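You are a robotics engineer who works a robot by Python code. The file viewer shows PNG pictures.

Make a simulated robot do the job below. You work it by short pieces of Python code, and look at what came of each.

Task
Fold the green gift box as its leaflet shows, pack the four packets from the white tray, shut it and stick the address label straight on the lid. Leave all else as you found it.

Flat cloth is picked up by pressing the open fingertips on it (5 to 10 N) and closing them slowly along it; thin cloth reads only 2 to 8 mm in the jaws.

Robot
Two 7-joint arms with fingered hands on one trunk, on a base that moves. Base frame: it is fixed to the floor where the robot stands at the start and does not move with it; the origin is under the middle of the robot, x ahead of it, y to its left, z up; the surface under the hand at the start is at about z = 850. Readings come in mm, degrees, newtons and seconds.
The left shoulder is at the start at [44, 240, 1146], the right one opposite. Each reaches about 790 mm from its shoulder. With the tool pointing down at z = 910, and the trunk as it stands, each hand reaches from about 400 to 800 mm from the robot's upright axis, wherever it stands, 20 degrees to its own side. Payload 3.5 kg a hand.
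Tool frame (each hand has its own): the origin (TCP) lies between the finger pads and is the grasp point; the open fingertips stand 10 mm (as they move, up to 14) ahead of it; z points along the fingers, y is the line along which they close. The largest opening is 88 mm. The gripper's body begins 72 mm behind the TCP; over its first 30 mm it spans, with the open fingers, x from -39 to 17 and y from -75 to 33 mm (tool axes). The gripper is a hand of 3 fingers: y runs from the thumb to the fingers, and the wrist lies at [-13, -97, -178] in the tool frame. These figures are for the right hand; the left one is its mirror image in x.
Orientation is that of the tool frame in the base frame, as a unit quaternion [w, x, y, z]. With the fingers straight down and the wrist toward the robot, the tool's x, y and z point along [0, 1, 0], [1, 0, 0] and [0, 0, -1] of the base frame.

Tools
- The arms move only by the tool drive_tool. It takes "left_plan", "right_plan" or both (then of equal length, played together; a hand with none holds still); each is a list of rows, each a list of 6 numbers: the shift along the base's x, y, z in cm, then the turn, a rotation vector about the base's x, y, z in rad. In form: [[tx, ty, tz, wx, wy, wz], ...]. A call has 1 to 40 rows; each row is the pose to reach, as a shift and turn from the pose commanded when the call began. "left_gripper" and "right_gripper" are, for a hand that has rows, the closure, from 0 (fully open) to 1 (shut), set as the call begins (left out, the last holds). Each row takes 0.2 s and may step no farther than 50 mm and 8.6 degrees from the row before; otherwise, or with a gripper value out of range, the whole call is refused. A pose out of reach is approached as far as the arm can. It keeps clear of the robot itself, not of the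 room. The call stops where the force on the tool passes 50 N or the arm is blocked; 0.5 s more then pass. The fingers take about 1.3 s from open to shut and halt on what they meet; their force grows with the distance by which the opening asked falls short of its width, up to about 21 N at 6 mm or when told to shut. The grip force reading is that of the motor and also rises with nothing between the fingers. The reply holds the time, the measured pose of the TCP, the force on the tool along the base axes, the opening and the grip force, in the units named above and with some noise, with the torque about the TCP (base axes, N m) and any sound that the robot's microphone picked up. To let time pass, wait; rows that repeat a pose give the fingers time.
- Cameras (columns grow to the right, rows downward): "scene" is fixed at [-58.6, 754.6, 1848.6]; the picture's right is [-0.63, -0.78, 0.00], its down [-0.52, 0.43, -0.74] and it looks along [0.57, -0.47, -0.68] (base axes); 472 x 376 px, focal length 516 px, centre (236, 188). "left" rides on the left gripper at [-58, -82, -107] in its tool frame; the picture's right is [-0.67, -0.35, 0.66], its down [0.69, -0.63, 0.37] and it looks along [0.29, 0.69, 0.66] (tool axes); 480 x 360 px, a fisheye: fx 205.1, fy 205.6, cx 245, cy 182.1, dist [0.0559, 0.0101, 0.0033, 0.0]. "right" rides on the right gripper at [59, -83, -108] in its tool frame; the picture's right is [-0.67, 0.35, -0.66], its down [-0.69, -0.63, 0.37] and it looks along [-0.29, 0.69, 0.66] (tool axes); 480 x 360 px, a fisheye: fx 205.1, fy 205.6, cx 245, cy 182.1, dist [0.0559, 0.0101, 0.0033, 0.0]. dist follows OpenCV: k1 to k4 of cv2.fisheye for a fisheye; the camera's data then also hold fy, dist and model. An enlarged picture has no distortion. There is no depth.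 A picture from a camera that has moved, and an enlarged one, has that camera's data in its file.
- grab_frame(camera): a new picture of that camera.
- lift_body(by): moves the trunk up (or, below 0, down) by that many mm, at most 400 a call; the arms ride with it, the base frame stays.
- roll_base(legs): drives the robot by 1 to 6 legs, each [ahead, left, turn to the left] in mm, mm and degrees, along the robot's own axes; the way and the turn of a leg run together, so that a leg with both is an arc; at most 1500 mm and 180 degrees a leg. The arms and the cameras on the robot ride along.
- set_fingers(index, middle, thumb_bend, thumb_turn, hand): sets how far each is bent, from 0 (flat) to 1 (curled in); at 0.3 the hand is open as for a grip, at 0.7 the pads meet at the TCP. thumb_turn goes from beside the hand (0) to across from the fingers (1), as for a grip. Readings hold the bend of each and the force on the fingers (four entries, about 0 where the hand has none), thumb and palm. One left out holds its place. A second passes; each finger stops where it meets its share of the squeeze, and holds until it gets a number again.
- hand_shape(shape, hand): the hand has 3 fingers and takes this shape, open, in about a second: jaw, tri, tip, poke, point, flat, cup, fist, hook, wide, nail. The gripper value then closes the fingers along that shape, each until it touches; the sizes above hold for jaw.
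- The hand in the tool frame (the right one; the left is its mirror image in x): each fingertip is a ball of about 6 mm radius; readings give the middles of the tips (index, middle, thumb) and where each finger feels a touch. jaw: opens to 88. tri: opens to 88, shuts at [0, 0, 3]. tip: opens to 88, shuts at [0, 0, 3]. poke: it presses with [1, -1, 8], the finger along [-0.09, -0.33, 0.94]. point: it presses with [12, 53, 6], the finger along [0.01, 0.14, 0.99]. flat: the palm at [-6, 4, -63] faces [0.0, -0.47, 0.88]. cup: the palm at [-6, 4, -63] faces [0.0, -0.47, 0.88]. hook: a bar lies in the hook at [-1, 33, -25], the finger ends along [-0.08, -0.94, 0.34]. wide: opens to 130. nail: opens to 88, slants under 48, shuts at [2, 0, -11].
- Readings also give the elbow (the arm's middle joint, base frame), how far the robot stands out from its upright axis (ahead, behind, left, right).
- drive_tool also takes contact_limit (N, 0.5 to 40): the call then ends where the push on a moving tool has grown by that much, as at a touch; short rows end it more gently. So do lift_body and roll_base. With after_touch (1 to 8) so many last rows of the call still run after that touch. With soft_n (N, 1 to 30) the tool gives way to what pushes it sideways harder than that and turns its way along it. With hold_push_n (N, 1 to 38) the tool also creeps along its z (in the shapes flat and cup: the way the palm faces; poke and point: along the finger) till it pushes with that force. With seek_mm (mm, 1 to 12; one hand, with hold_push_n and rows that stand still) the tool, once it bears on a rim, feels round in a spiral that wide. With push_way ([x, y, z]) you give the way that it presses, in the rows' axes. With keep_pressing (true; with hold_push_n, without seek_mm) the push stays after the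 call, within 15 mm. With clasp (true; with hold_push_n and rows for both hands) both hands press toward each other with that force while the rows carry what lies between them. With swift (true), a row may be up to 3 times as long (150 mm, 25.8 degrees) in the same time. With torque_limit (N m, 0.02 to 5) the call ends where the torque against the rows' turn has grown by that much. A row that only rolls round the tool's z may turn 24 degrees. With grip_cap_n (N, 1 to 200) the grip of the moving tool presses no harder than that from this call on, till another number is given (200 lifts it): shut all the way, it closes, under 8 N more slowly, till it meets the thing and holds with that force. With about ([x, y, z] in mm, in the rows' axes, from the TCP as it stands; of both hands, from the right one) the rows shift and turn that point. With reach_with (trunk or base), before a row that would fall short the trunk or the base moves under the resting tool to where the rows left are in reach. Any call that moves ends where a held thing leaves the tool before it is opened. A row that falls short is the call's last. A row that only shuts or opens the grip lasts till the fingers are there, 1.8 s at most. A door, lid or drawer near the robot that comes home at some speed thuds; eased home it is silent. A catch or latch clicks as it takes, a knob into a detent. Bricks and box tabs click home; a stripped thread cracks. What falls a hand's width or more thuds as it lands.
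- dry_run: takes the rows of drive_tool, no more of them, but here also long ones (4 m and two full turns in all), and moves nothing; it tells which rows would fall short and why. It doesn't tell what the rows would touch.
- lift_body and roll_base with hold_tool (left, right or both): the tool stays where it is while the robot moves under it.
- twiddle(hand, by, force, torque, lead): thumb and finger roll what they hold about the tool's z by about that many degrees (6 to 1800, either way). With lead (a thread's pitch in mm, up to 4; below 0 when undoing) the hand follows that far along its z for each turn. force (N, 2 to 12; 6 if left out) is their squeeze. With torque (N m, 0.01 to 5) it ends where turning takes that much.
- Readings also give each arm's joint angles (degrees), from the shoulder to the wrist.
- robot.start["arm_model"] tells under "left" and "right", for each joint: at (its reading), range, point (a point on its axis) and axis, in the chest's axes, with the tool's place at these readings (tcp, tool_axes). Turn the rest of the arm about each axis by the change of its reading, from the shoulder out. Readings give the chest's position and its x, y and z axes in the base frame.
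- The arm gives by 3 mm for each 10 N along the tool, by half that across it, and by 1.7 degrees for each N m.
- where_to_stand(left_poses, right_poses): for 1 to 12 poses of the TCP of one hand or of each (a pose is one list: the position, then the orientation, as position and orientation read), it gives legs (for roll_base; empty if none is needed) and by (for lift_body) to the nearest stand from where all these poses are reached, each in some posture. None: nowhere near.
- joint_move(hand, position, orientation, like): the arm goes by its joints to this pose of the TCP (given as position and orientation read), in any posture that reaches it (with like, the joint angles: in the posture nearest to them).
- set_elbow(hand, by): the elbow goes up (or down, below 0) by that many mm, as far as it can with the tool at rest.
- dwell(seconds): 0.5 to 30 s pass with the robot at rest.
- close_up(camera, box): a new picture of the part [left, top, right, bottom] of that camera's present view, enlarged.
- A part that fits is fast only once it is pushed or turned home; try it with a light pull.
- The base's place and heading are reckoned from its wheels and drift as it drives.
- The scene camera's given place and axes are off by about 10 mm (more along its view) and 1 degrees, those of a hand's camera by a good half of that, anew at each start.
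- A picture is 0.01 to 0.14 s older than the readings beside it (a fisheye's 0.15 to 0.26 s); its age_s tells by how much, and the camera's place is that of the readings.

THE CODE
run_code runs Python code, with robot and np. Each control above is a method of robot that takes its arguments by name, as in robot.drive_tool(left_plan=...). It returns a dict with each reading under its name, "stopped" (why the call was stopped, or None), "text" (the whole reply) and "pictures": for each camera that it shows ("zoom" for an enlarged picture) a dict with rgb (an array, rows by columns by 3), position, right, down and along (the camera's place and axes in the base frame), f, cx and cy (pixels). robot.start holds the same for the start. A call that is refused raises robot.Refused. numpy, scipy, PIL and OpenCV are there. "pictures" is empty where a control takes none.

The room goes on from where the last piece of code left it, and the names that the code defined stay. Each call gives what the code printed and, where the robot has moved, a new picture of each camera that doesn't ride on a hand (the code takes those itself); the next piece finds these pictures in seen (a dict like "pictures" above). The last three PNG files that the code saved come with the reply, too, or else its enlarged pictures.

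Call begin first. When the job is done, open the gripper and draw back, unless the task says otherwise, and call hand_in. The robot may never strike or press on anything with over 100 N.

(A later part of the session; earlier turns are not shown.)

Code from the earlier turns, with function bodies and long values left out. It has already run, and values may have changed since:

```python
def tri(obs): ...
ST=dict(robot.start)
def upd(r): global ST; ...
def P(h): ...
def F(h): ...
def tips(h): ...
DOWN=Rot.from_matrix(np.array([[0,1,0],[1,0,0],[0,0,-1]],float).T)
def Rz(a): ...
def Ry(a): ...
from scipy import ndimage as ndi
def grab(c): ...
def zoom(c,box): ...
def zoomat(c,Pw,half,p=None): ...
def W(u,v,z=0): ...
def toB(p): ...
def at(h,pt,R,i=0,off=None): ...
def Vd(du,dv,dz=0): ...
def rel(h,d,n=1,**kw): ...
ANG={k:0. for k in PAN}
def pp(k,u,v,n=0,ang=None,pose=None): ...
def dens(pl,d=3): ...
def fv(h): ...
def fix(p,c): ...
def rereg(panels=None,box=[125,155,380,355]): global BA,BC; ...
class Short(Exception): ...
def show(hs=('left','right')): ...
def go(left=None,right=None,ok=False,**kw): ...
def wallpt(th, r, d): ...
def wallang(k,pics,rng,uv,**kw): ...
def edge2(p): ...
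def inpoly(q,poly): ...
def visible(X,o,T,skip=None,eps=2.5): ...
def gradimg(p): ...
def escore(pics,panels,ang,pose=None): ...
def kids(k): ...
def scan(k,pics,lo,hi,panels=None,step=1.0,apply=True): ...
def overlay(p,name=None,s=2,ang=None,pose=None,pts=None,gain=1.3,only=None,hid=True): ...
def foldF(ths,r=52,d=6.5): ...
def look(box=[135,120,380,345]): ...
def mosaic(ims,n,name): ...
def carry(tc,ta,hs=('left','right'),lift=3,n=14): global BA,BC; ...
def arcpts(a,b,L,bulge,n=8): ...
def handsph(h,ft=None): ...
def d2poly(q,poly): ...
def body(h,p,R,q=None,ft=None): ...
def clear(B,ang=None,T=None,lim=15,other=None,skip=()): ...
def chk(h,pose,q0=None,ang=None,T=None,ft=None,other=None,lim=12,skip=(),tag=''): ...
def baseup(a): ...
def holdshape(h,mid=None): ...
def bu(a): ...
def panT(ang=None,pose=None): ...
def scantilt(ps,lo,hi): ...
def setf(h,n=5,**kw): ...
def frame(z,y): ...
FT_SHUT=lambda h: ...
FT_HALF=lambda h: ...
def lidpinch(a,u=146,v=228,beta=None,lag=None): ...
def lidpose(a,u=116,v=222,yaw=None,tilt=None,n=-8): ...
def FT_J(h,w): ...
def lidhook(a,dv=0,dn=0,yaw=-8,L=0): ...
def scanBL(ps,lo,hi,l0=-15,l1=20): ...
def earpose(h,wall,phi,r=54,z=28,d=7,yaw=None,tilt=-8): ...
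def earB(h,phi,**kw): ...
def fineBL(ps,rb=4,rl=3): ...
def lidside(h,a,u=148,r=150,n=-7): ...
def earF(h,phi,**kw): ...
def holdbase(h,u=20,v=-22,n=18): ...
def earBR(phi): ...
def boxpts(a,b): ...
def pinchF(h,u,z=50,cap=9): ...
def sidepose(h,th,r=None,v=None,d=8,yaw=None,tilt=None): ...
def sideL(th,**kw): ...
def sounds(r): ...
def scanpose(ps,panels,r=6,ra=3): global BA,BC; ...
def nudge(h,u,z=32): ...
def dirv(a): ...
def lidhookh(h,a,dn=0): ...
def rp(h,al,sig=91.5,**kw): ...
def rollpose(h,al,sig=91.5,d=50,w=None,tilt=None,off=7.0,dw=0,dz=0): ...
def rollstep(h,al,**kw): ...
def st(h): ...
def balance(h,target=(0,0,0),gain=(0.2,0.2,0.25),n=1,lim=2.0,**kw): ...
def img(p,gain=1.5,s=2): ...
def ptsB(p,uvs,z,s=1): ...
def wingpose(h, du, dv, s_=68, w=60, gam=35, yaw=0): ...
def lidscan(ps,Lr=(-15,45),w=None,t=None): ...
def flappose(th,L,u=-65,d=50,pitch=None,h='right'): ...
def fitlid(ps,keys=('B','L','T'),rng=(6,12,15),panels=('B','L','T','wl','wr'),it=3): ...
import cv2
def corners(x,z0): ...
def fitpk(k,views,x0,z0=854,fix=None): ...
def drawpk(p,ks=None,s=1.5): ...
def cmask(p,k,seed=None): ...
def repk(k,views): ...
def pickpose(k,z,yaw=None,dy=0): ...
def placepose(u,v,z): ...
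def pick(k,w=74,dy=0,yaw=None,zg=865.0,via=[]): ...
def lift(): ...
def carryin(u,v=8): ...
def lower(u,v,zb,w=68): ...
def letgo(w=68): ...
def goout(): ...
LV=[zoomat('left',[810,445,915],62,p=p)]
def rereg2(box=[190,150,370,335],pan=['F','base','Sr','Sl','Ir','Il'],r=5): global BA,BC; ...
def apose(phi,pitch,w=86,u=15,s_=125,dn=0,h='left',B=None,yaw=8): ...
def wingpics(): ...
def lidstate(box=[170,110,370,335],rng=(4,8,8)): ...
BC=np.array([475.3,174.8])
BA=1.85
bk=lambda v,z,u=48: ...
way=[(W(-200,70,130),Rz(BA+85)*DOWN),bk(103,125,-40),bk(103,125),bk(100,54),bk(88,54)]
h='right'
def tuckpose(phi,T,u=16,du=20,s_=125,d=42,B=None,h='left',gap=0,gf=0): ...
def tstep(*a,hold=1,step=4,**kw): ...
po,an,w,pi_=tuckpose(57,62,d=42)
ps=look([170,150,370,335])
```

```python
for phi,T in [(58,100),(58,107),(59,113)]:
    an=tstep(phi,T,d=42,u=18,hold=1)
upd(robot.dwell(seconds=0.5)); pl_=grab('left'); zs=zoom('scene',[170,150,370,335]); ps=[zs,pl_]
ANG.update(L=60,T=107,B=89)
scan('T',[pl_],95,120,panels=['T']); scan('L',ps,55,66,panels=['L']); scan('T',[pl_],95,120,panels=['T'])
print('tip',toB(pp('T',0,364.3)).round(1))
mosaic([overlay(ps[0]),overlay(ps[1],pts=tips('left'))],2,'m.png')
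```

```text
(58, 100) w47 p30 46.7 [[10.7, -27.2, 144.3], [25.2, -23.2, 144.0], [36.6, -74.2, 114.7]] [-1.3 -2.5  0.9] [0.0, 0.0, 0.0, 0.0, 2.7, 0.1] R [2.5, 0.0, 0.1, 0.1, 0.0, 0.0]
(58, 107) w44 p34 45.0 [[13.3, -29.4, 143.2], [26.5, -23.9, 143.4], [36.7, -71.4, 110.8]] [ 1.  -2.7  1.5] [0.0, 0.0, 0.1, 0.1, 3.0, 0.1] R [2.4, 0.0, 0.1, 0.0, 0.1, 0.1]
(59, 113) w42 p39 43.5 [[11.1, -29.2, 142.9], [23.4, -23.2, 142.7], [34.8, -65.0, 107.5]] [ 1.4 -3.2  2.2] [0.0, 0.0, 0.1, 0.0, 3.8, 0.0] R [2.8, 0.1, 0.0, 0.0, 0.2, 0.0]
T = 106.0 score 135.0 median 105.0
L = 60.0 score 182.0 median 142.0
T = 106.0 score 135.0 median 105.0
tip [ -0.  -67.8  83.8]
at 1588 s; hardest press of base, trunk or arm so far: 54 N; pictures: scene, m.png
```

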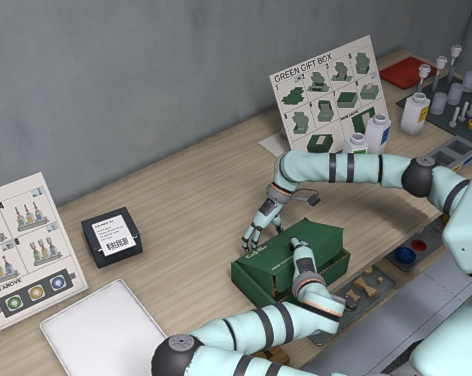

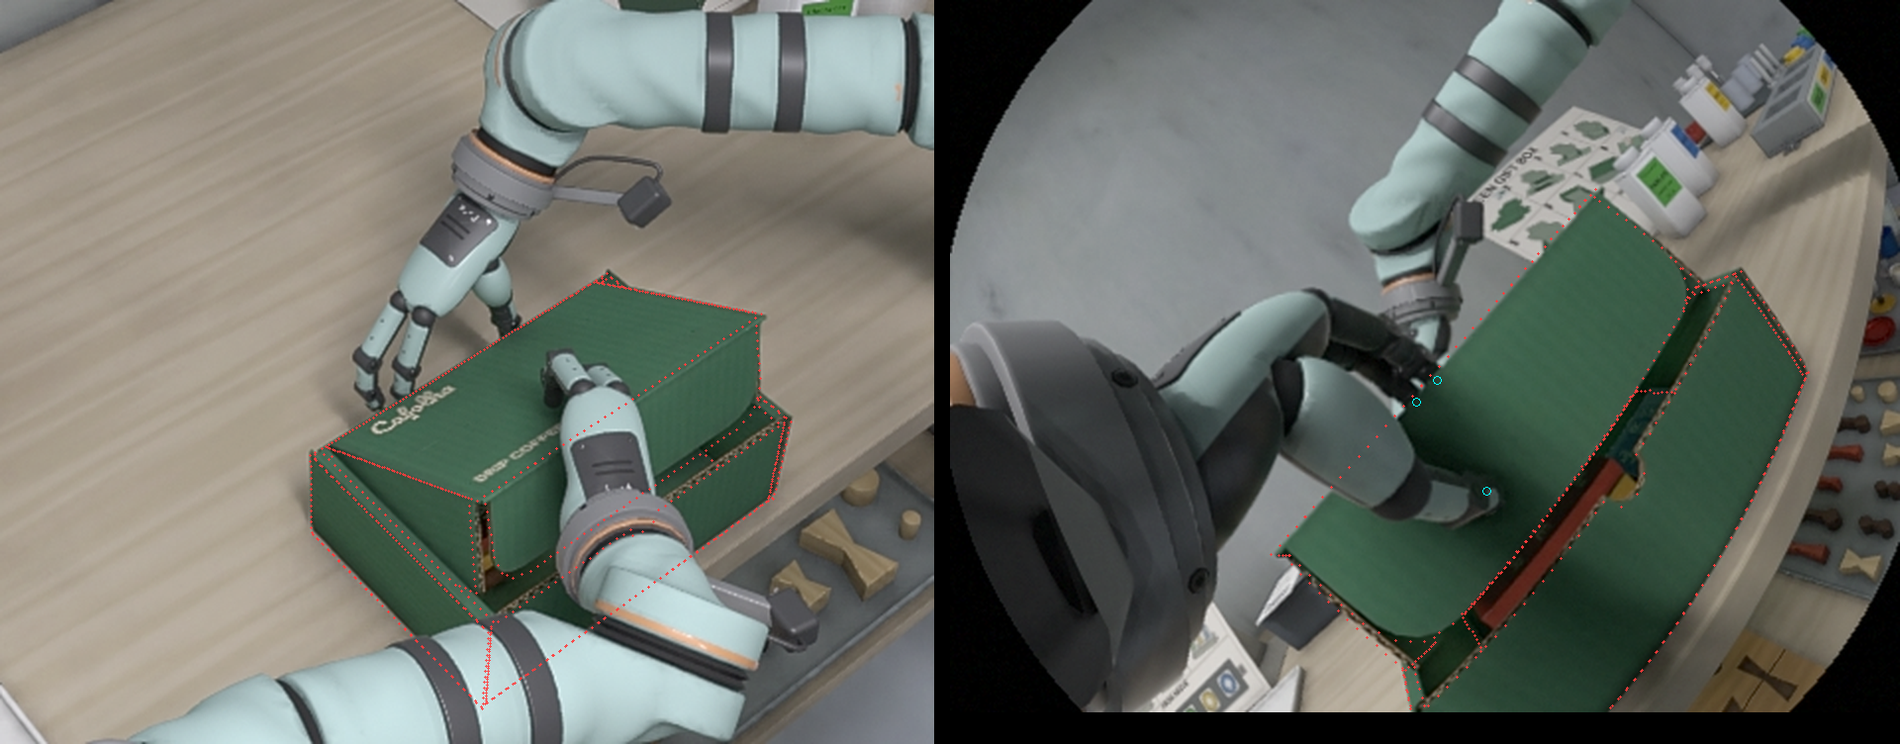

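```python
ANG['B']=90
for phi,T in [(62,113),(65,113),(68,112)]:
    an=tstep(phi,T,d=42,u=18,hold=0)
    if np.linalg.norm(F('left'))>9: break
upd(robot.dwell(seconds=0.5)); pl_=grab('left')
ANG.update(L=69,T=105,B=89); scan('L',[pl_],60,75,panels=['L','T']); scan('T',[pl_],95,120,panels=['T']); tip=toB(pp('T',0,364.3)); print(tip)
i1=overlay(pl_,pts=tips('left'))
ANG['B']=90
if tip[2]<68 and tip[1]>-75.5 and np.linalg.norm(F('left'))<8:
    an=tstep(70,104,d=38,gap=4,u=18,hold=0)
    an=tstep(71,98,d=32,gap=12,u=18,hold=1)
upd(robot.dwell(seconds=0.5)); pl_=grab('left'); zs=zoom('scene',[170,150,370,335])
ANG.update(L=72,T=100,B=89)
mosaic([i1,overlay(pl_),overlay(zs)],2,'m.png')
```

```text
(62, 113) w42 p41 41.7 [[11.0, -33.0, 135.3], [25.6, -27.4, 134.9], [35.8, -68.1, 99.9]] [-1.6 -3.4  1.7] [0.7, 0.0, 0.0, 0.0, 3.2, 0.0] R [2.6, 0.0, 0.0, 0.0, 0.1, 0.1]
(65, 113) w42 p44 42.2 [[13.4, -37.0, 129.1], [25.9, -30.3, 130.7], [37.3, -68.8, 92.2]] [-0.5 -2.7  1.8] [0.6, 0.0, 0.0, 0.1, 3.0, 0.0] R [2.8, 0.0, 0.1, 0.0, 0.1, 0.0]
(68, 112) w43 p46 43.1 [[11.7, -40.3, 124.1], [25.1, -34.2, 124.2], [37.9, -72.0, 85.1]] [-0.4 -1.9  1.9] [0.7, 0.0, 0.1, 0.0, 2.8, 0.0] R [2.3, 0.1, 0.1, 0.0, 0.1, 0.1]
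L = 69.0 score 113.0 median 77.0
T = 107.0 score 87.0 median 81.0
[ -0.   -66.82  60.76]
(70, 104) w45 p38 44.7 [[9.4, -39.8, 120.3], [22.6, -34.0, 120.0], [36.0, -78.6, 85.1]] [1.  0.3 1.4] [1.6, 0.0, 0.1, 0.0, 0.0, 0.0] R [1.0, 0.1, 0.1, 0.0, 0.0, 0.1]
(71, 98) w48 p26 48.7 [[11.4, -41.3, 118.4], [25.3, -36.8, 117.8], [37.6, -92.0, 92.1]] [-0.4  0.4  1.4] [2.0, 0.2, 0.0, 0.1, 0.0, 0.0] R [0.0, 0.1, 0.0, 0.0, 0.0, 0.0]
at 1595 s; hardest press of base, trunk or arm so far: 54 N; pictures: scene, m.png
```

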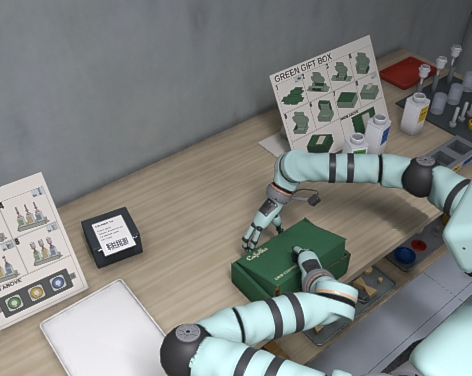

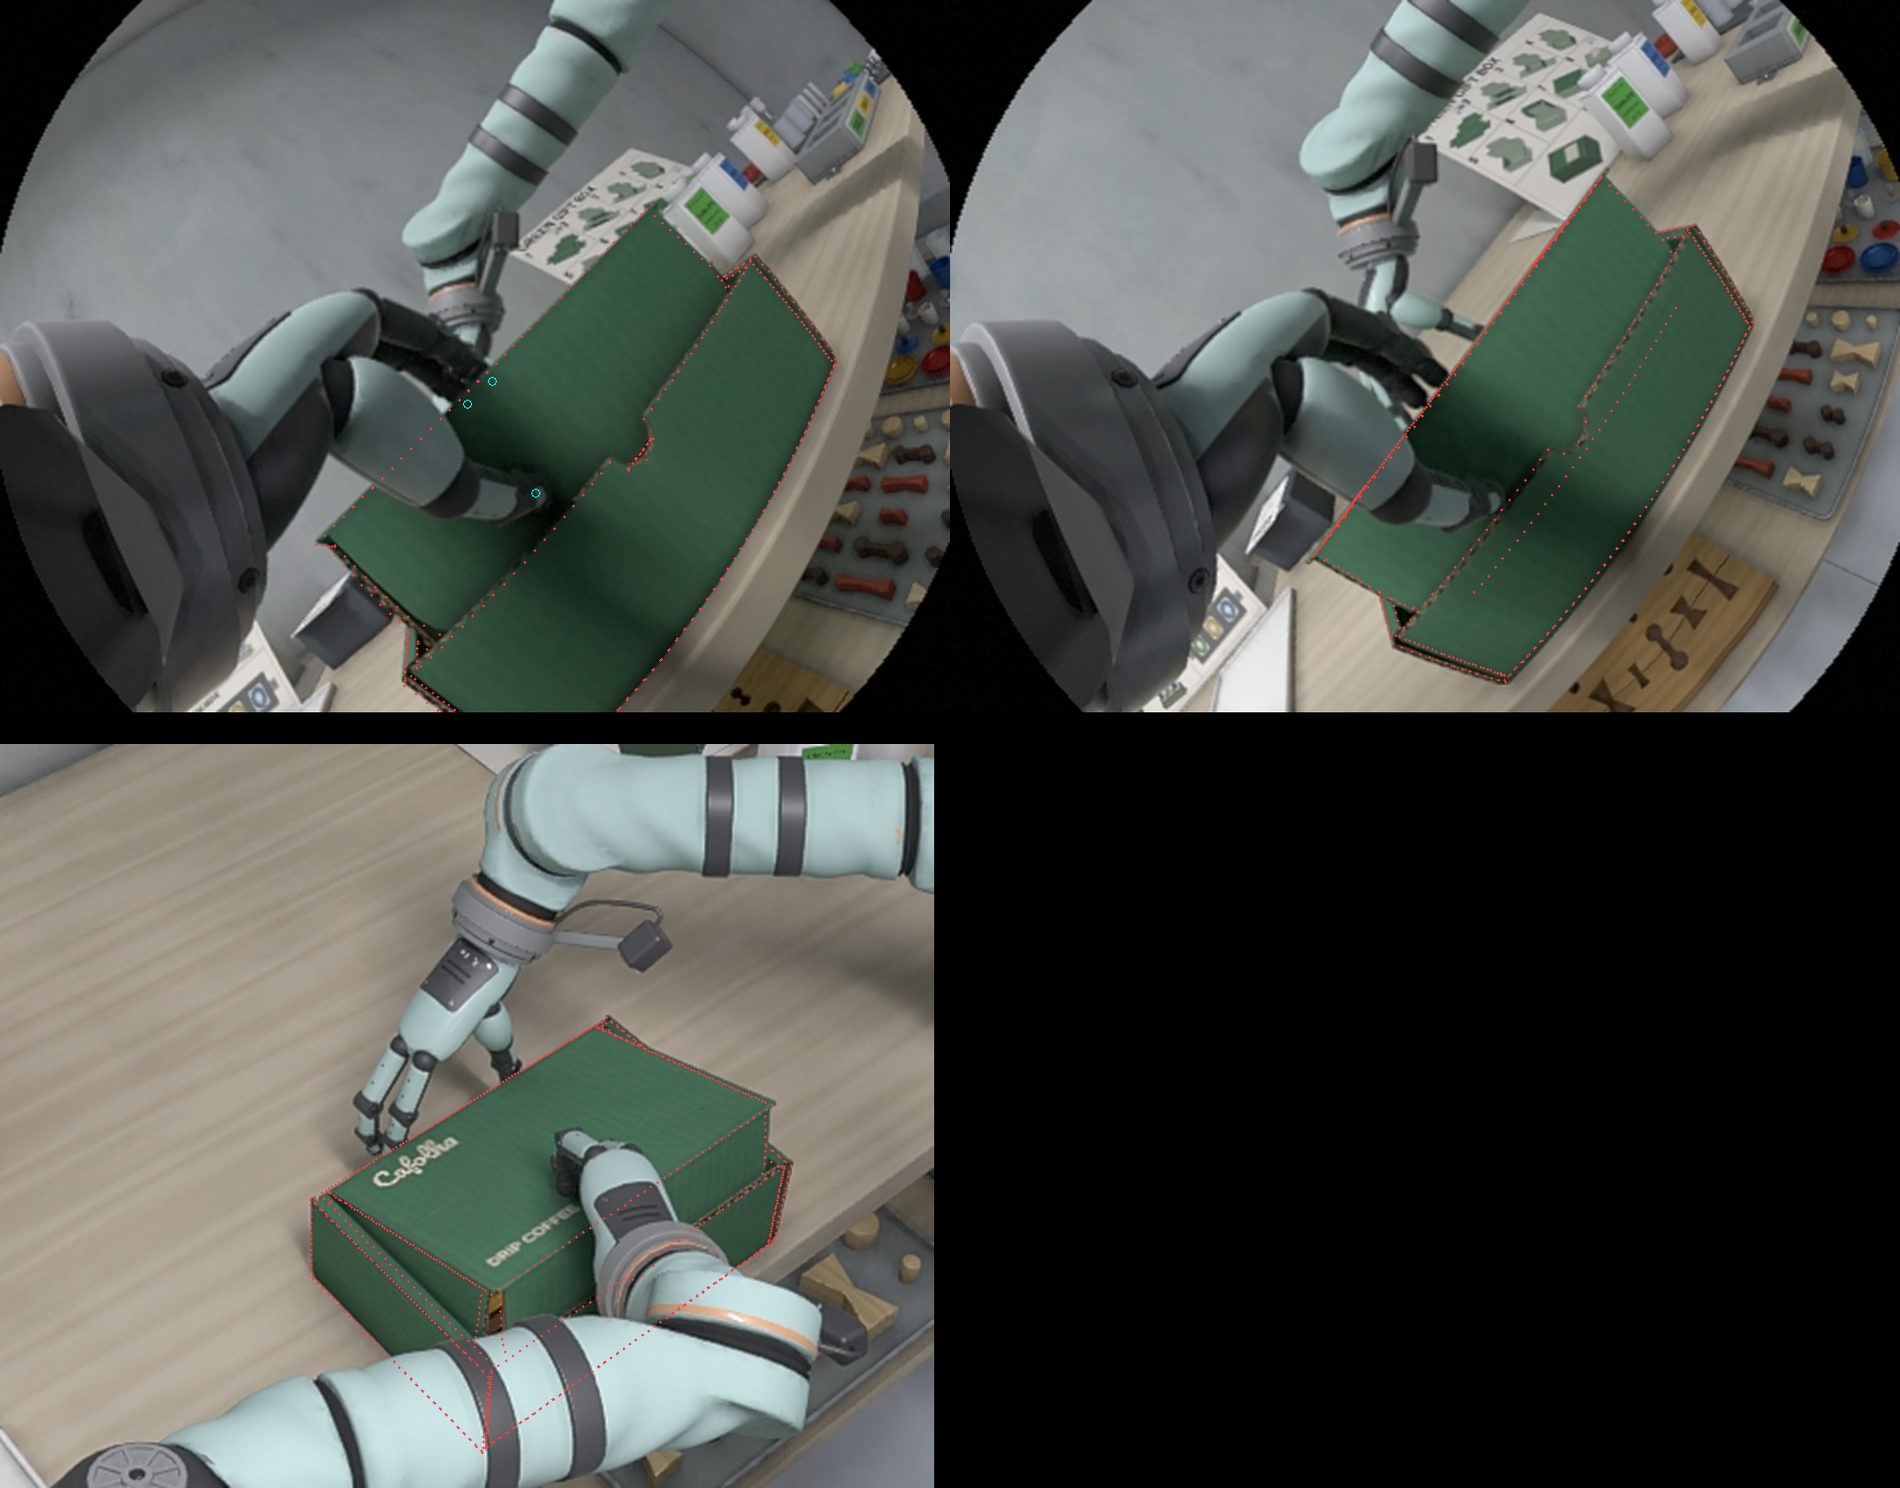

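```python
h='left'
for phi,pi_ in [(73,18),(76,12),(80,9),(83,8),(86,8),(88,8),(90,8),(91,8)]:
    go(left=[apose(phi,pi_,u=18,w=49,s_=125,yaw=16)[0]],step=3,astep=4,quiet=True,hold=1); print(phi,[toB(t).round(1).tolist() for t in tips(h)],fv(h).round(1),ST['left_finger forces'],ST['right_finger forces'])
    if np.linalg.norm(F(h))>9: break
ps=look([190,170,370,335]); ANG.update(L=phi,T=90,B=90)
fitlid(ps,keys=('B','L'),rng=(3,4),panels=('B','L'),it=2)
mosaic([img(ps[0],1.4),overlay(ps[1]),overlay(ps[2])],2,'m.png')
```

```text
73 [[12.8, -44.1, 114.4], [25.5, -39.2, 114.2], [33.2, -98.3, 96.7]] [0.1 0.5 0.8] [1.0, 0.0, 0.0, 0.1, 0.1, 0.1] [0.0, 0.1, 0.0, 0.1, 0.0, 0.0]
76 [[12.0, -42.9, 107.2], [25.4, -39.7, 108.2], [33.5, -100.1, 96.6]] [ 0.6 -0.2  2.3] [2.0, 0.1, 0.1, 0.0, 0.0, 0.0] [0.0, 0.0, 0.0, 0.0, 0.0, 0.0]
80 [[11.9, -47.2, 99.5], [25.5, -42.4, 100.9], [33.6, -104.8, 92.1]] [-1.7  0.1  3.3] [2.0, 1.3, 0.1, 0.0, 0.1, 0.0] [0.1, 0.0, 0.0, 0.0, 0.0, 0.0]
83 [[13.8, -48.1, 92.1], [26.3, -44.9, 93.5], [35.4, -105.9, 85.9]] [0.2 0.7 3.8] [0.0, 3.0, 0.0, 0.0, 0.1, 0.1] [0.0, 0.0, 0.0, 0.1, 0.1, 0.0]
86 [[9.6, -49.1, 85.8], [23.9, -46.9, 86.5], [31.2, -106.9, 79.8]] [-0.4 -0.5  2.4] [0.0, 2.5, 0.1, 0.0, 0.0, 0.0] [0.1, 0.0, 0.1, 0.0, 0.1, 0.0]
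88 [[12.0, -47.6, 80.4], [25.0, -43.8, 81.1], [33.6, -105.4, 73.9]] [-0.7 -0.6  2.9] [0.4, 2.6, 0.0, 0.1, 0.0, 0.0] [0.1, 0.0, 0.0, 0.0, 0.1, 0.0]
90 [[12.0, -48.7, 75.7], [25.9, -43.5, 77.1], [33.6, -106.5, 69.8]] [0.2 1.3 1.2] [0.4, 1.2, 0.1, 0.0, 0.0, 0.1] [0.0, 0.0, 0.1, 0.1, 0.0, 0.1]
91 [[13.1, -51.4, 76.8], [27.0, -46.5, 77.3], [34.5, -108.9, 70.2]] [0.4 0.1 1.7] [0.1, 1.6, 0.0, 0.0, 0.0, 0.0] [0.0, 0.0, 0.0, 0.0, 0.0, 0.1]
{'B': np.float64(90.0), 'L': np.float64(90.3)} 633
at 1603 s; hardest press of base, trunk or arm so far: 54 N; pictures: scene, m.png
```

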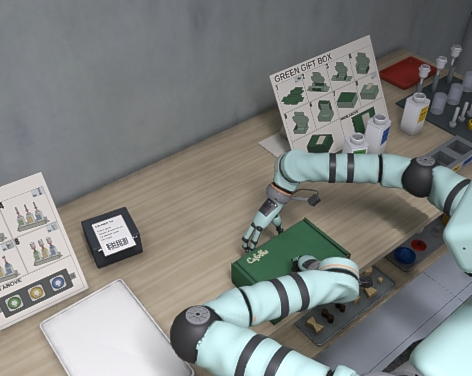

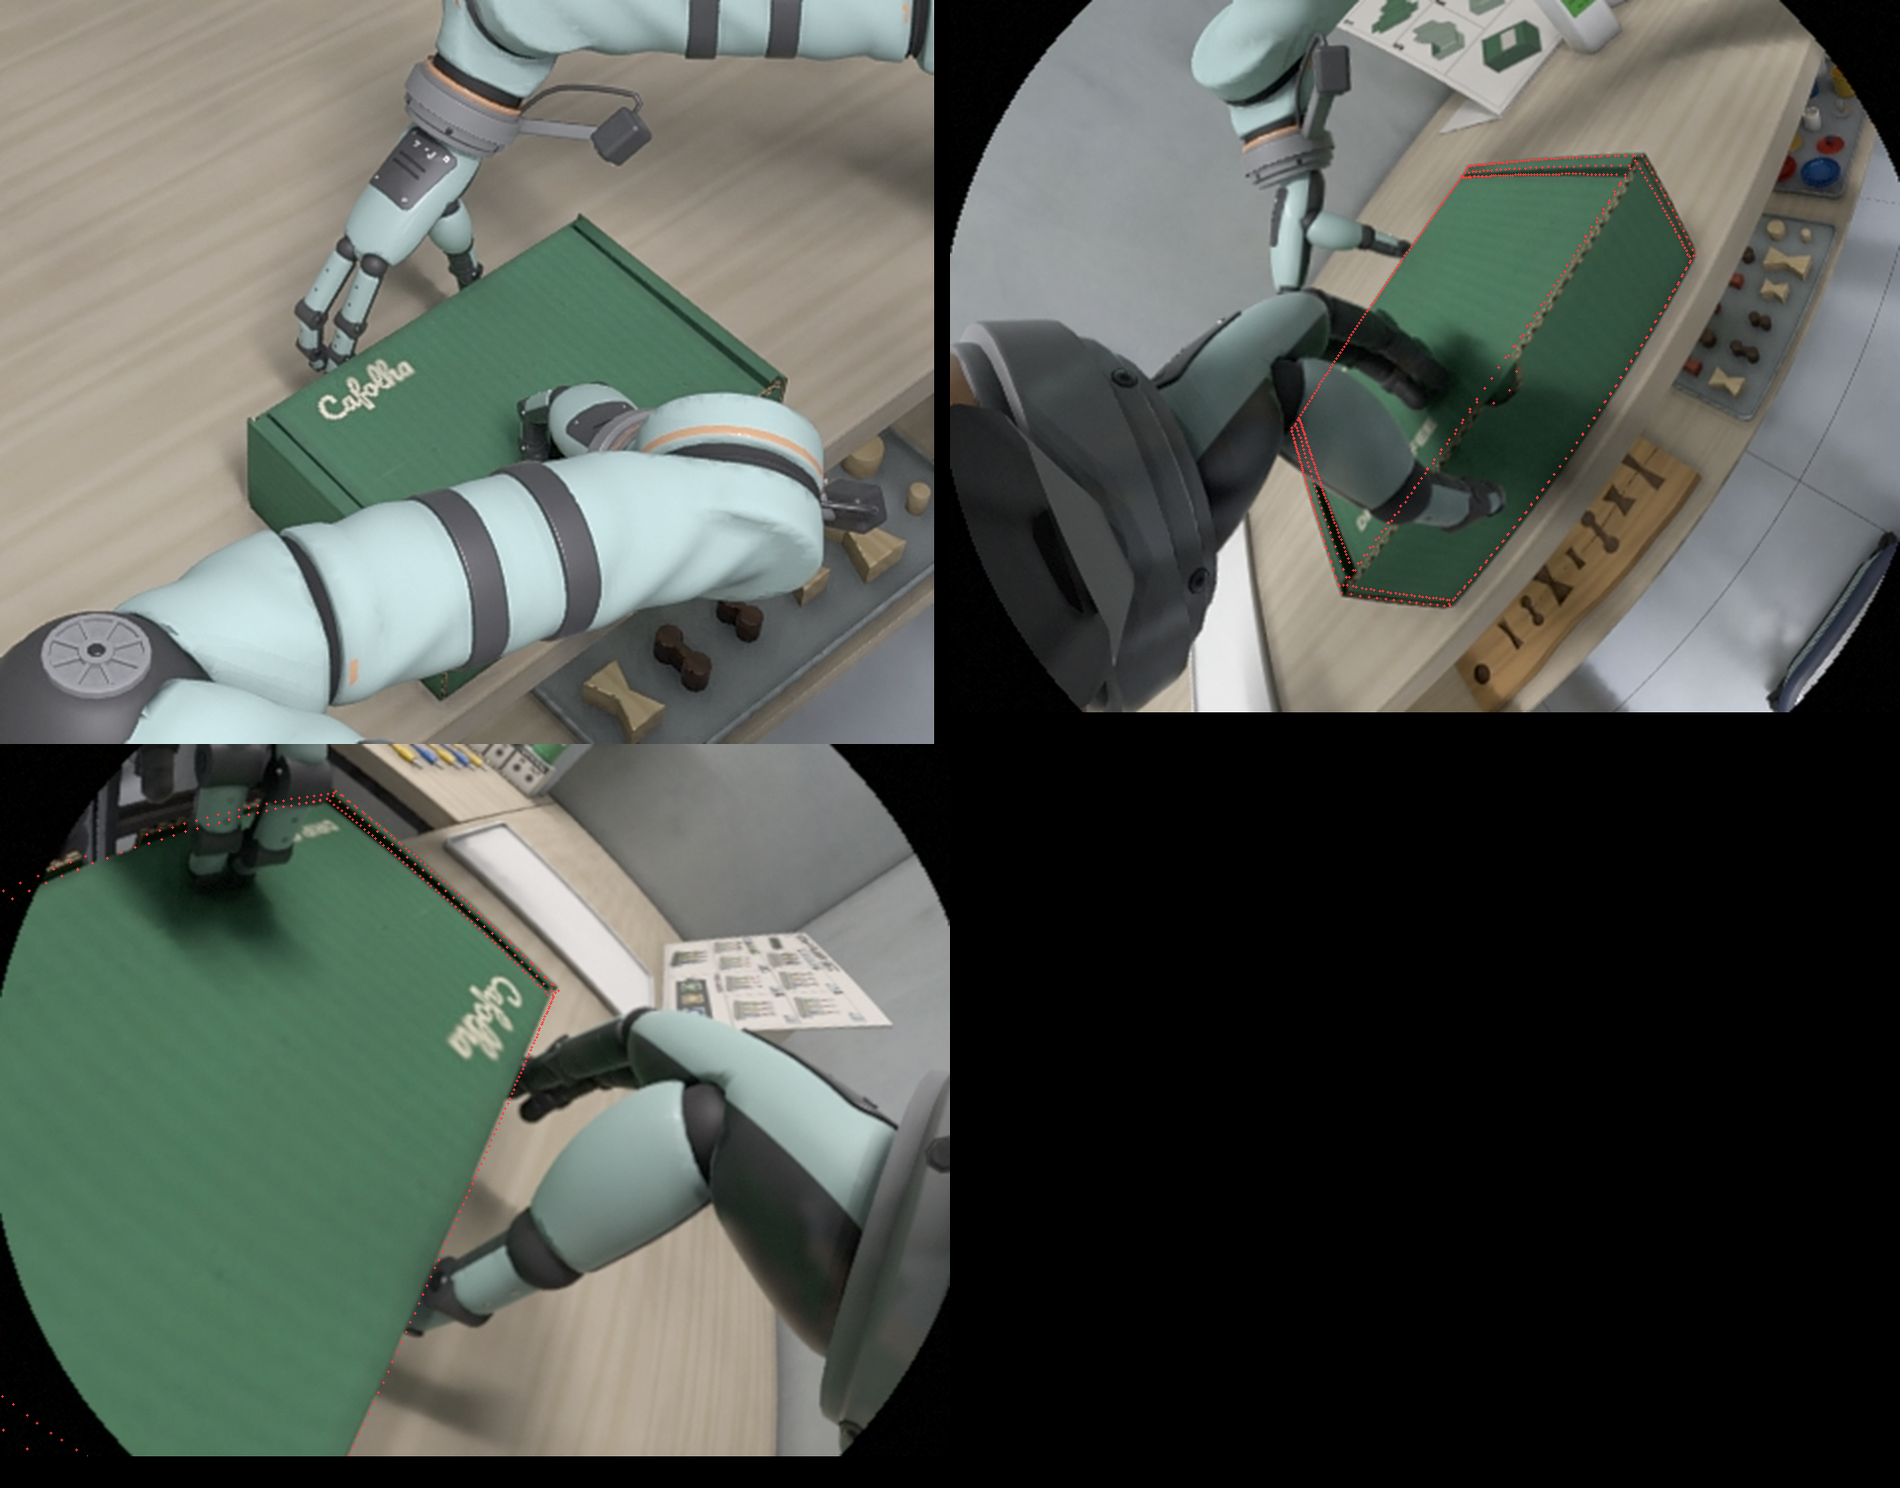

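```python
h='left'
for k in range(6):
    rel(h,(0,0,-1.3),2); upd(robot.dwell(seconds=0.5)); print([toB(t).round(1).tolist() for t in tips(h)][:2],ST['left_mean force'],ST['left_finger forces'])
    if ST['left_mean force'][2]>4.5: break
upd(robot.dwell(seconds=25)); print(ST['left_mean force'])
for k in range(3):
    rel(h,(0,0,2.5),2); upd(robot.dwell(seconds=0.5)); print([toB(t).round(1).tolist() for t in tips(h)][:2],ST['left_mean force'],ST['left_finger forces'])
go(right=[(P('right')+Vd(0,15,0),None),(P('right')+Vd(0,15,70),None),(W(-190,40,150),Rz(BA+75)*DOWN)],quiet=True)
go(left=[(P(h)+[0,0,50],None),(W(200,-10,160),Rz(-55)*DOWN)],quiet=True)
ps=look([190,170,370,335])
scanpose(ps,['F','base','Sr','Sl','Rl','Rr'],r=3,ra=1.5)
fitlid(ps,keys=('B','L'),rng=(3,8),panels=('B','L'),it=3)
mosaic([img(ps[0],1.4),overlay(ps[1]),overlay(ps[2]),img(zoomat('left',W(60,-60,70),50),1.6,1.5)],2,'m.png')
```

```text
[[13.2, -51.1, 75.3], [26.9, -47.8, 75.9]] [-1.19, 0.11, 1.06] [0.0, 2.0, 0.1, 0.0, 0.1, 0.0]
[[14.0, -50.9, 75.0], [26.2, -47.4, 76.2]] [-1.11, 1.16, 6.12] [0.0, 6.7, 0.0, 0.1, 0.0, 0.0]
[-1.7, 0.88, 6.49]
[[13.3, -50.9, 75.5], [25.8, -46.5, 75.1]] [-0.7, 0.93, 1.71] [0.0, 2.1, 0.1, 0.0, 0.0, 0.1]
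[[13.5, -52.2, 77.2], [25.9, -47.8, 76.8]] [-0.07, 0.14, -0.06] [0.1, 0.1, 0.0, 0.1, 0.0, 0.0]
[[12.1, -51.6, 81.0], [24.5, -47.3, 80.6]] [-0.03, 0.14, 0.46] [0.0, 0.0, 0.0, 0.0, 0.0, 0.0]
pose [467.11 165.24  -0.87]
{'B': np.float64(90.8), 'L': np.float64(87.6)} 806
at 1639 s; hardest press of base, trunk or arm so far: 54 N; pictures: scene, m.png
```

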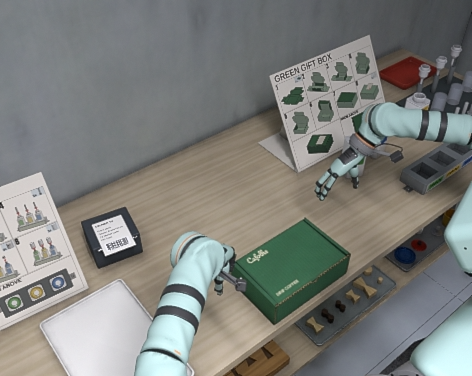

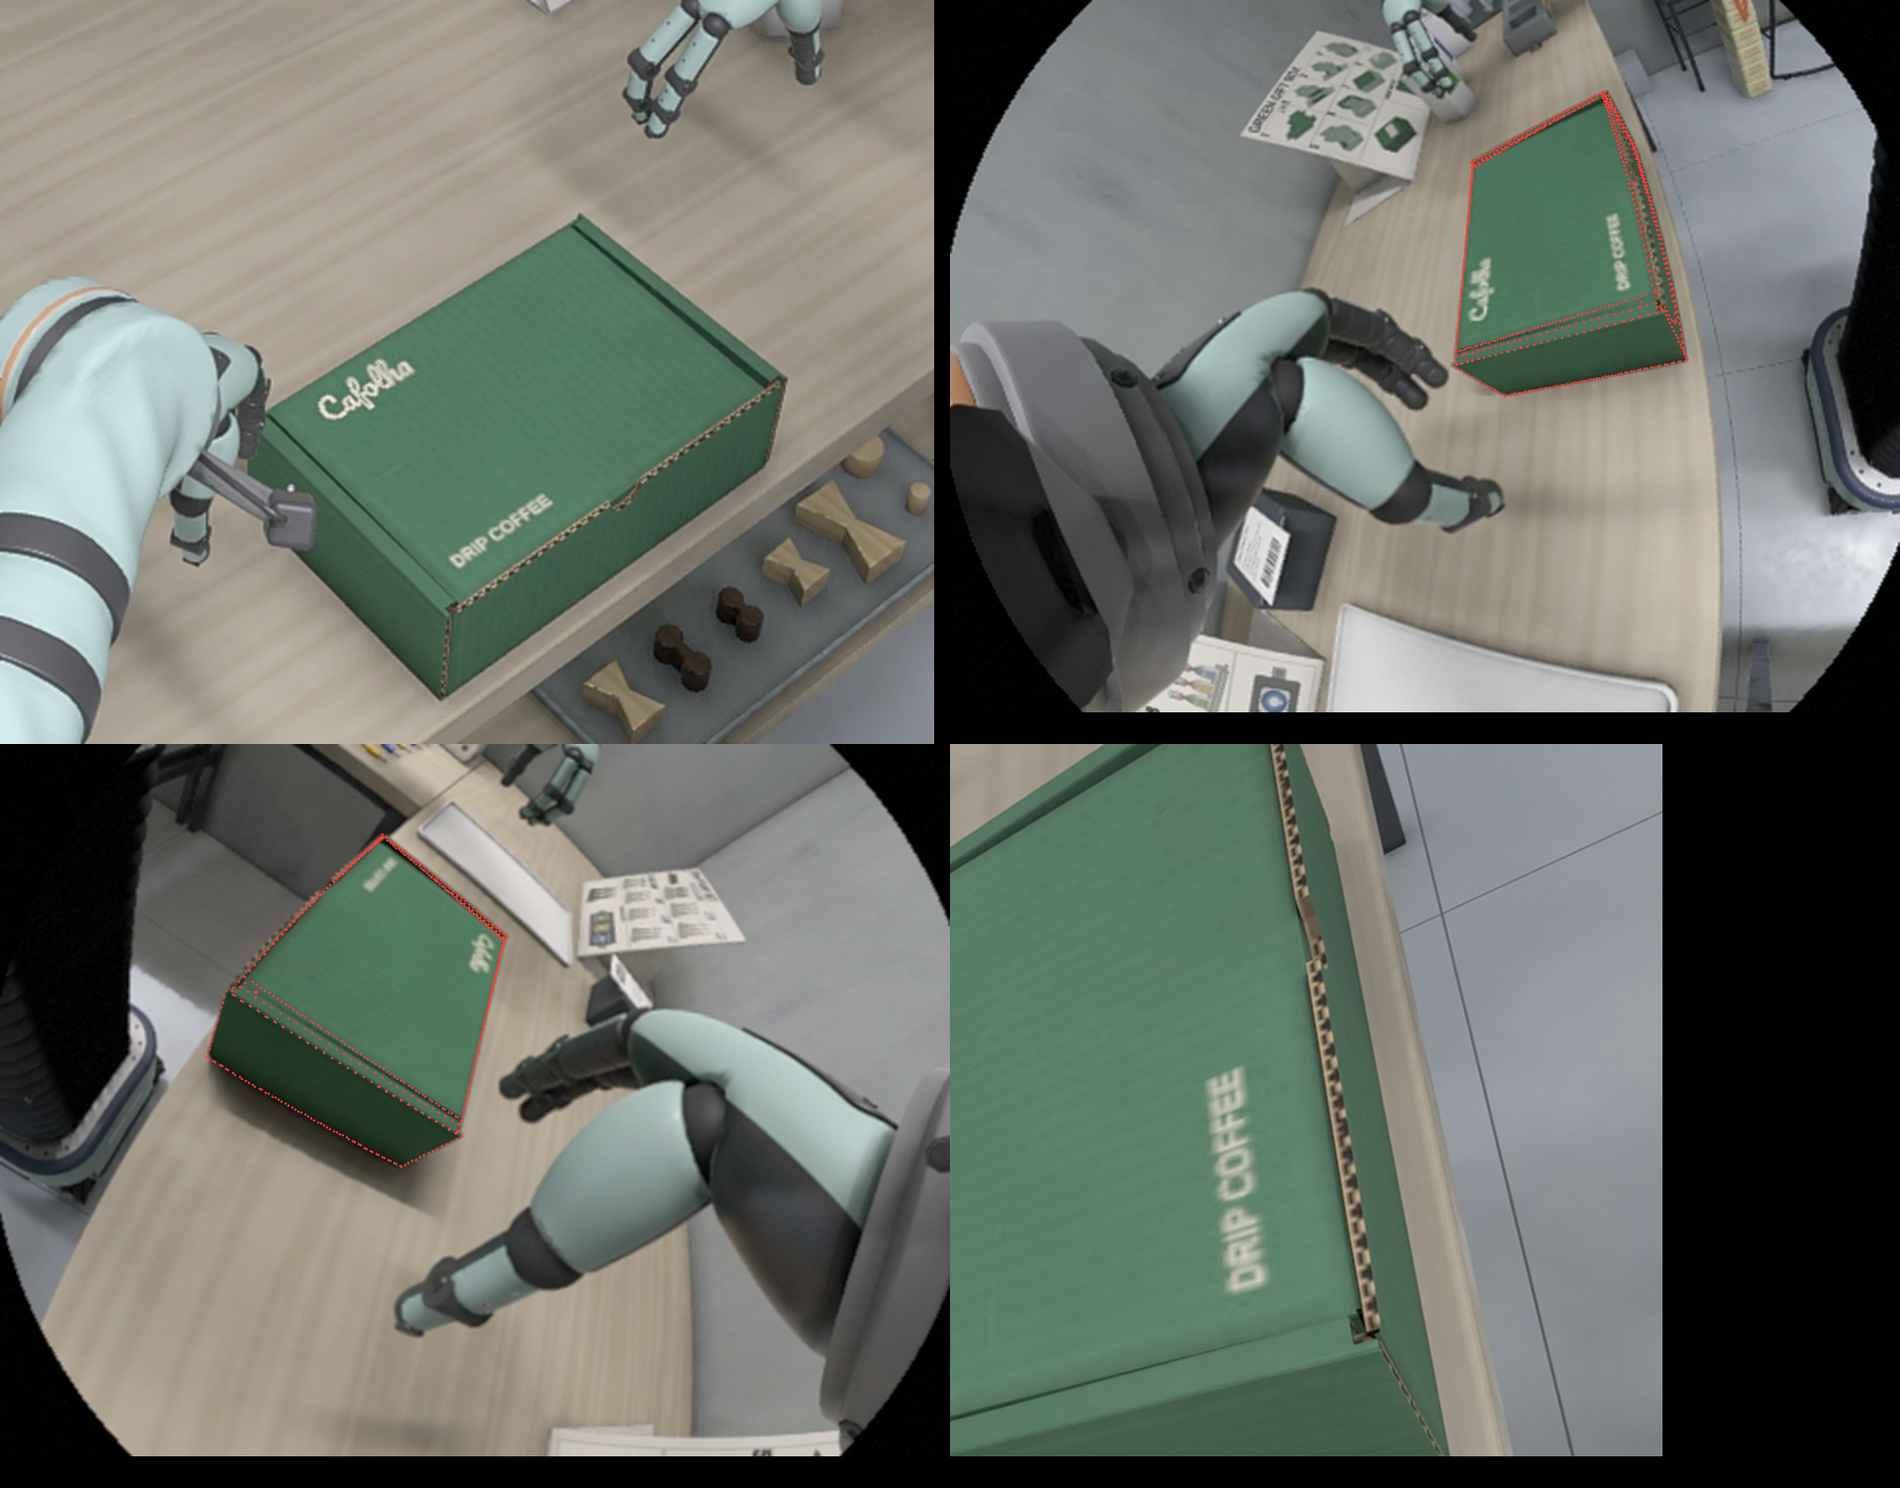

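```python
ANG.update(B=90,L=90,T=90,wl=89,wr=89)
def labcorners(p,thr=None):
    g=p['rgb'].astype(int); m=(g.min(2)>(thr or 150))&((g.max(2)-g.min(2))<22)
    m=ndi.binary_fill_holes(ndi.binary_closing(m,iterations=1)); m=ndi.binary_opening(m,iterations=3); lab,n=ndi.label(m)
    c=np.array(m.shape)//2; sz=ndi.sum(m,lab,range(1,n+1)); i=np.argmax(sz)+1; m=(lab==i).astype(np.uint8)
    cnt=max(cv2.findContours(m,cv2.RETR_EXTERNAL,cv2.CHAIN_APPROX_NONE)[0],key=len); hull=cv2.convexHull(cnt)
    for e in np.arange(2,40):
        ap=cv2.approxPolyDP(hull,e,True)
        if len(ap)<=4: break
    ap=ap[:,0].astype(float); pts=cnt[:,0].astype(float); lines=[]
    for a,b in zip(ap,np.roll(ap,-1,0)):
        d=(b-a)/np.linalg.norm(b-a); t=(pts-a)@d; nn=(pts-a)@[-d[1],d[0]]; k=(t>0.12*np.linalg.norm(b-a))&(t<0.88*np.linalg.norm(b-a))&(abs(nn)<6)
        vx,vy,x0,y0=cv2.fitLine(pts[k].astype(np.float32),cv2.DIST_HUBER,0,0.01,0.01).ravel(); nrm=np.array([-vy,vx]); p0=np.array([x0,y0])
        if nrm@(p0-ap.mean(0))<0: nrm=-nrm
        lines.append((nrm,nrm@p0+0.5))
    return np.array([np.linalg.solve([lines[i-1][0],lines[i][0]],[lines[i-1][1],lines[i][1]]) for i in range(4)])
A_=np.array([(357,319),(566,397),(312,668),(189,523)])/1.6; B_=np.array([(1177-768,138),(1403-768,117),(1061-768,573),(965-768,447)])/1.6
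LC=[]
for a,b in zip(A_,B_):
    X,e=tri([(LV[0],a),(LV[1],b)]); LC.append(X); print(X.round(1),np.round(e,1))
LC=np.array(LC); print([np.linalg.norm(LC[i]-LC[i-1]).round(1) for i in range(4)])
for a,b in [((551,333),(1397-768,55)),((252,668),(1000-768,597)),((660,520),None),((565,300),(1422-768,12)),((222,686),(968-768,630))]:
    if b: print(tri([(LV[0],np.array(a)/1.6),(LV[1],np.array(b)/1.6)])[0].round(1))
h='right'; pv=(np.array([540,-90,1060.]),Rz(-25)*Ry(-15)*DOWN); q,B=chk(h,pv,lim=60)
```

```text
[843.5 405.9 924.9] [0.3 0.3]
[732.9 429.3 925.5] [0.2 0.2]
[749.3 501.9 924.8] [0.4 0.4]
[860.8 478.3 924.6] [0.5 0.5]
[np.float64(74.5), np.float64(113.1), np.float64(74.5), np.float64(114.0)]
[755.  412.4 923.9]
[773.8 508.6 923.8]
[760.6 402.6 922.7]
[782.4 516.4 923. ]
 right [97, 74, -77, 115, 82, -101, 122] e0 elb [245, -278, 1222]
at 1639 s; hardest press of base, trunk or arm so far: 54 N; pictures: none, as the robot has not moved
```

```python
h='right'; pv=(np.array([560,-130,1070.]),Rz(-10)*Ry(-20)*DOWN); q,B=chk(h,pv,lim=60)
go(right=[pv]); upd(robot.dwell(seconds=0.5)); pr_=grab('right')
z1=zoomat('right',[760,-370,895],45,p=pr_); z2=zoomat('right',[780,-290,950],90,p=pr_)
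mosaic([img(pr_,1.1,1.6),img(z1,1.1,1.6),img(z2,1.1,1.6)],2,'m.png')
```

```text
right [88, 84, -71, 114, 68, -74, 95] e0 elb [200, -314, 1211] 
right p [ 559.6 -130.  1069.8] tip [-296.3  142.7  230.4] F [-0.3 -0.4 -0.1] w 79.5 ff [0.0, 0.0, 0.1, 0.0, 0.0, 0.1] j [84, 84, -68, 114, 67, -74, 95] elb [195, -315, 1210]
at 1643 s; hardest press of base, trunk or arm so far: 54 N; pictures: scene, m.png
```

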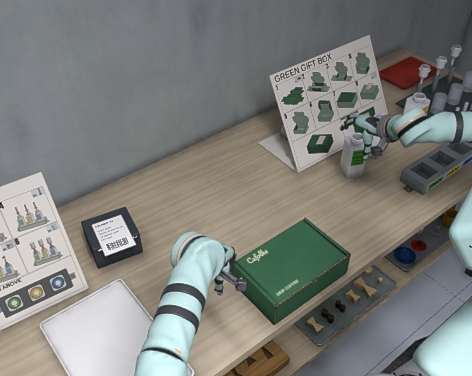

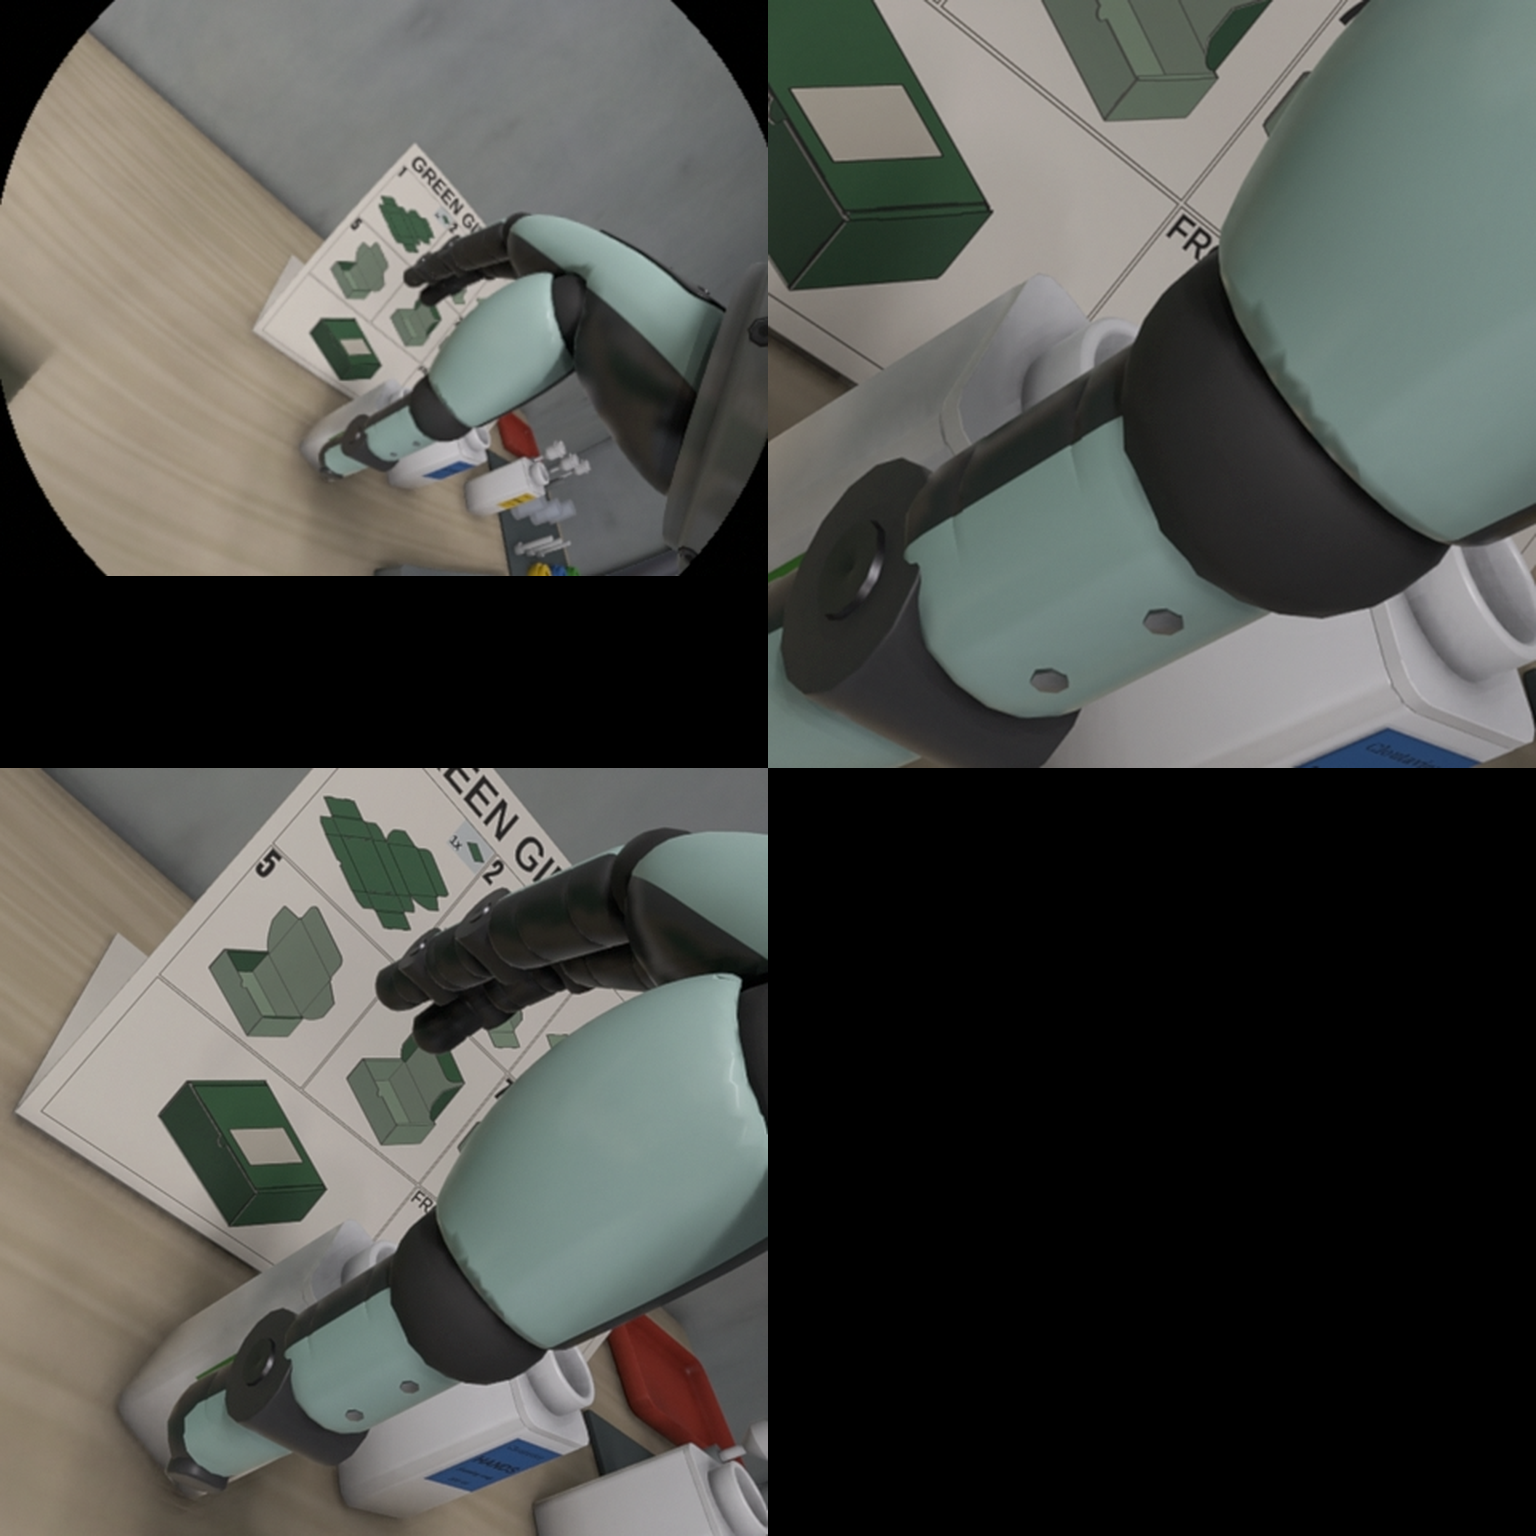

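```python
h='right'; pv=(np.array([590,-230,1130.]),Rz(-50)*Ry(-22)*DOWN); q,B=chk(h,pv,lim=60)
if np.abs(q[6])<165:
    go(right=[pv]); upd(robot.dwell(seconds=0.5)); pr_=grab('right')
    z1=zoomat('right',[765,-370,905],32,p=pr_); z2=zoomat('right',[760,-215,895],32,p=pr_)
    mosaic([img(pr_,1.1,1.9),img(z1,1.1,1.9),img(z2,1.1,1.9)],2,'m.png')
```

```text
right [95, 74, -71, 92, 81, -114, 123] e0 elb [244, -279, 1224] 
right p [ 590.4 -231.2 1129.5] tip [-425.7  162.3  291.5] F [ 0.3  0.5 -0.1] w 79.5 ff [0.0, 0.0, 0.0, 0.1, 0.0, 0.0] j [94, 74, -71, 92, 81, -114, 122] elb [241, -279, 1228]
at 1646 s; hardest press of base, trunk or arm so far: 54 N; pictures: scene, m.png
```

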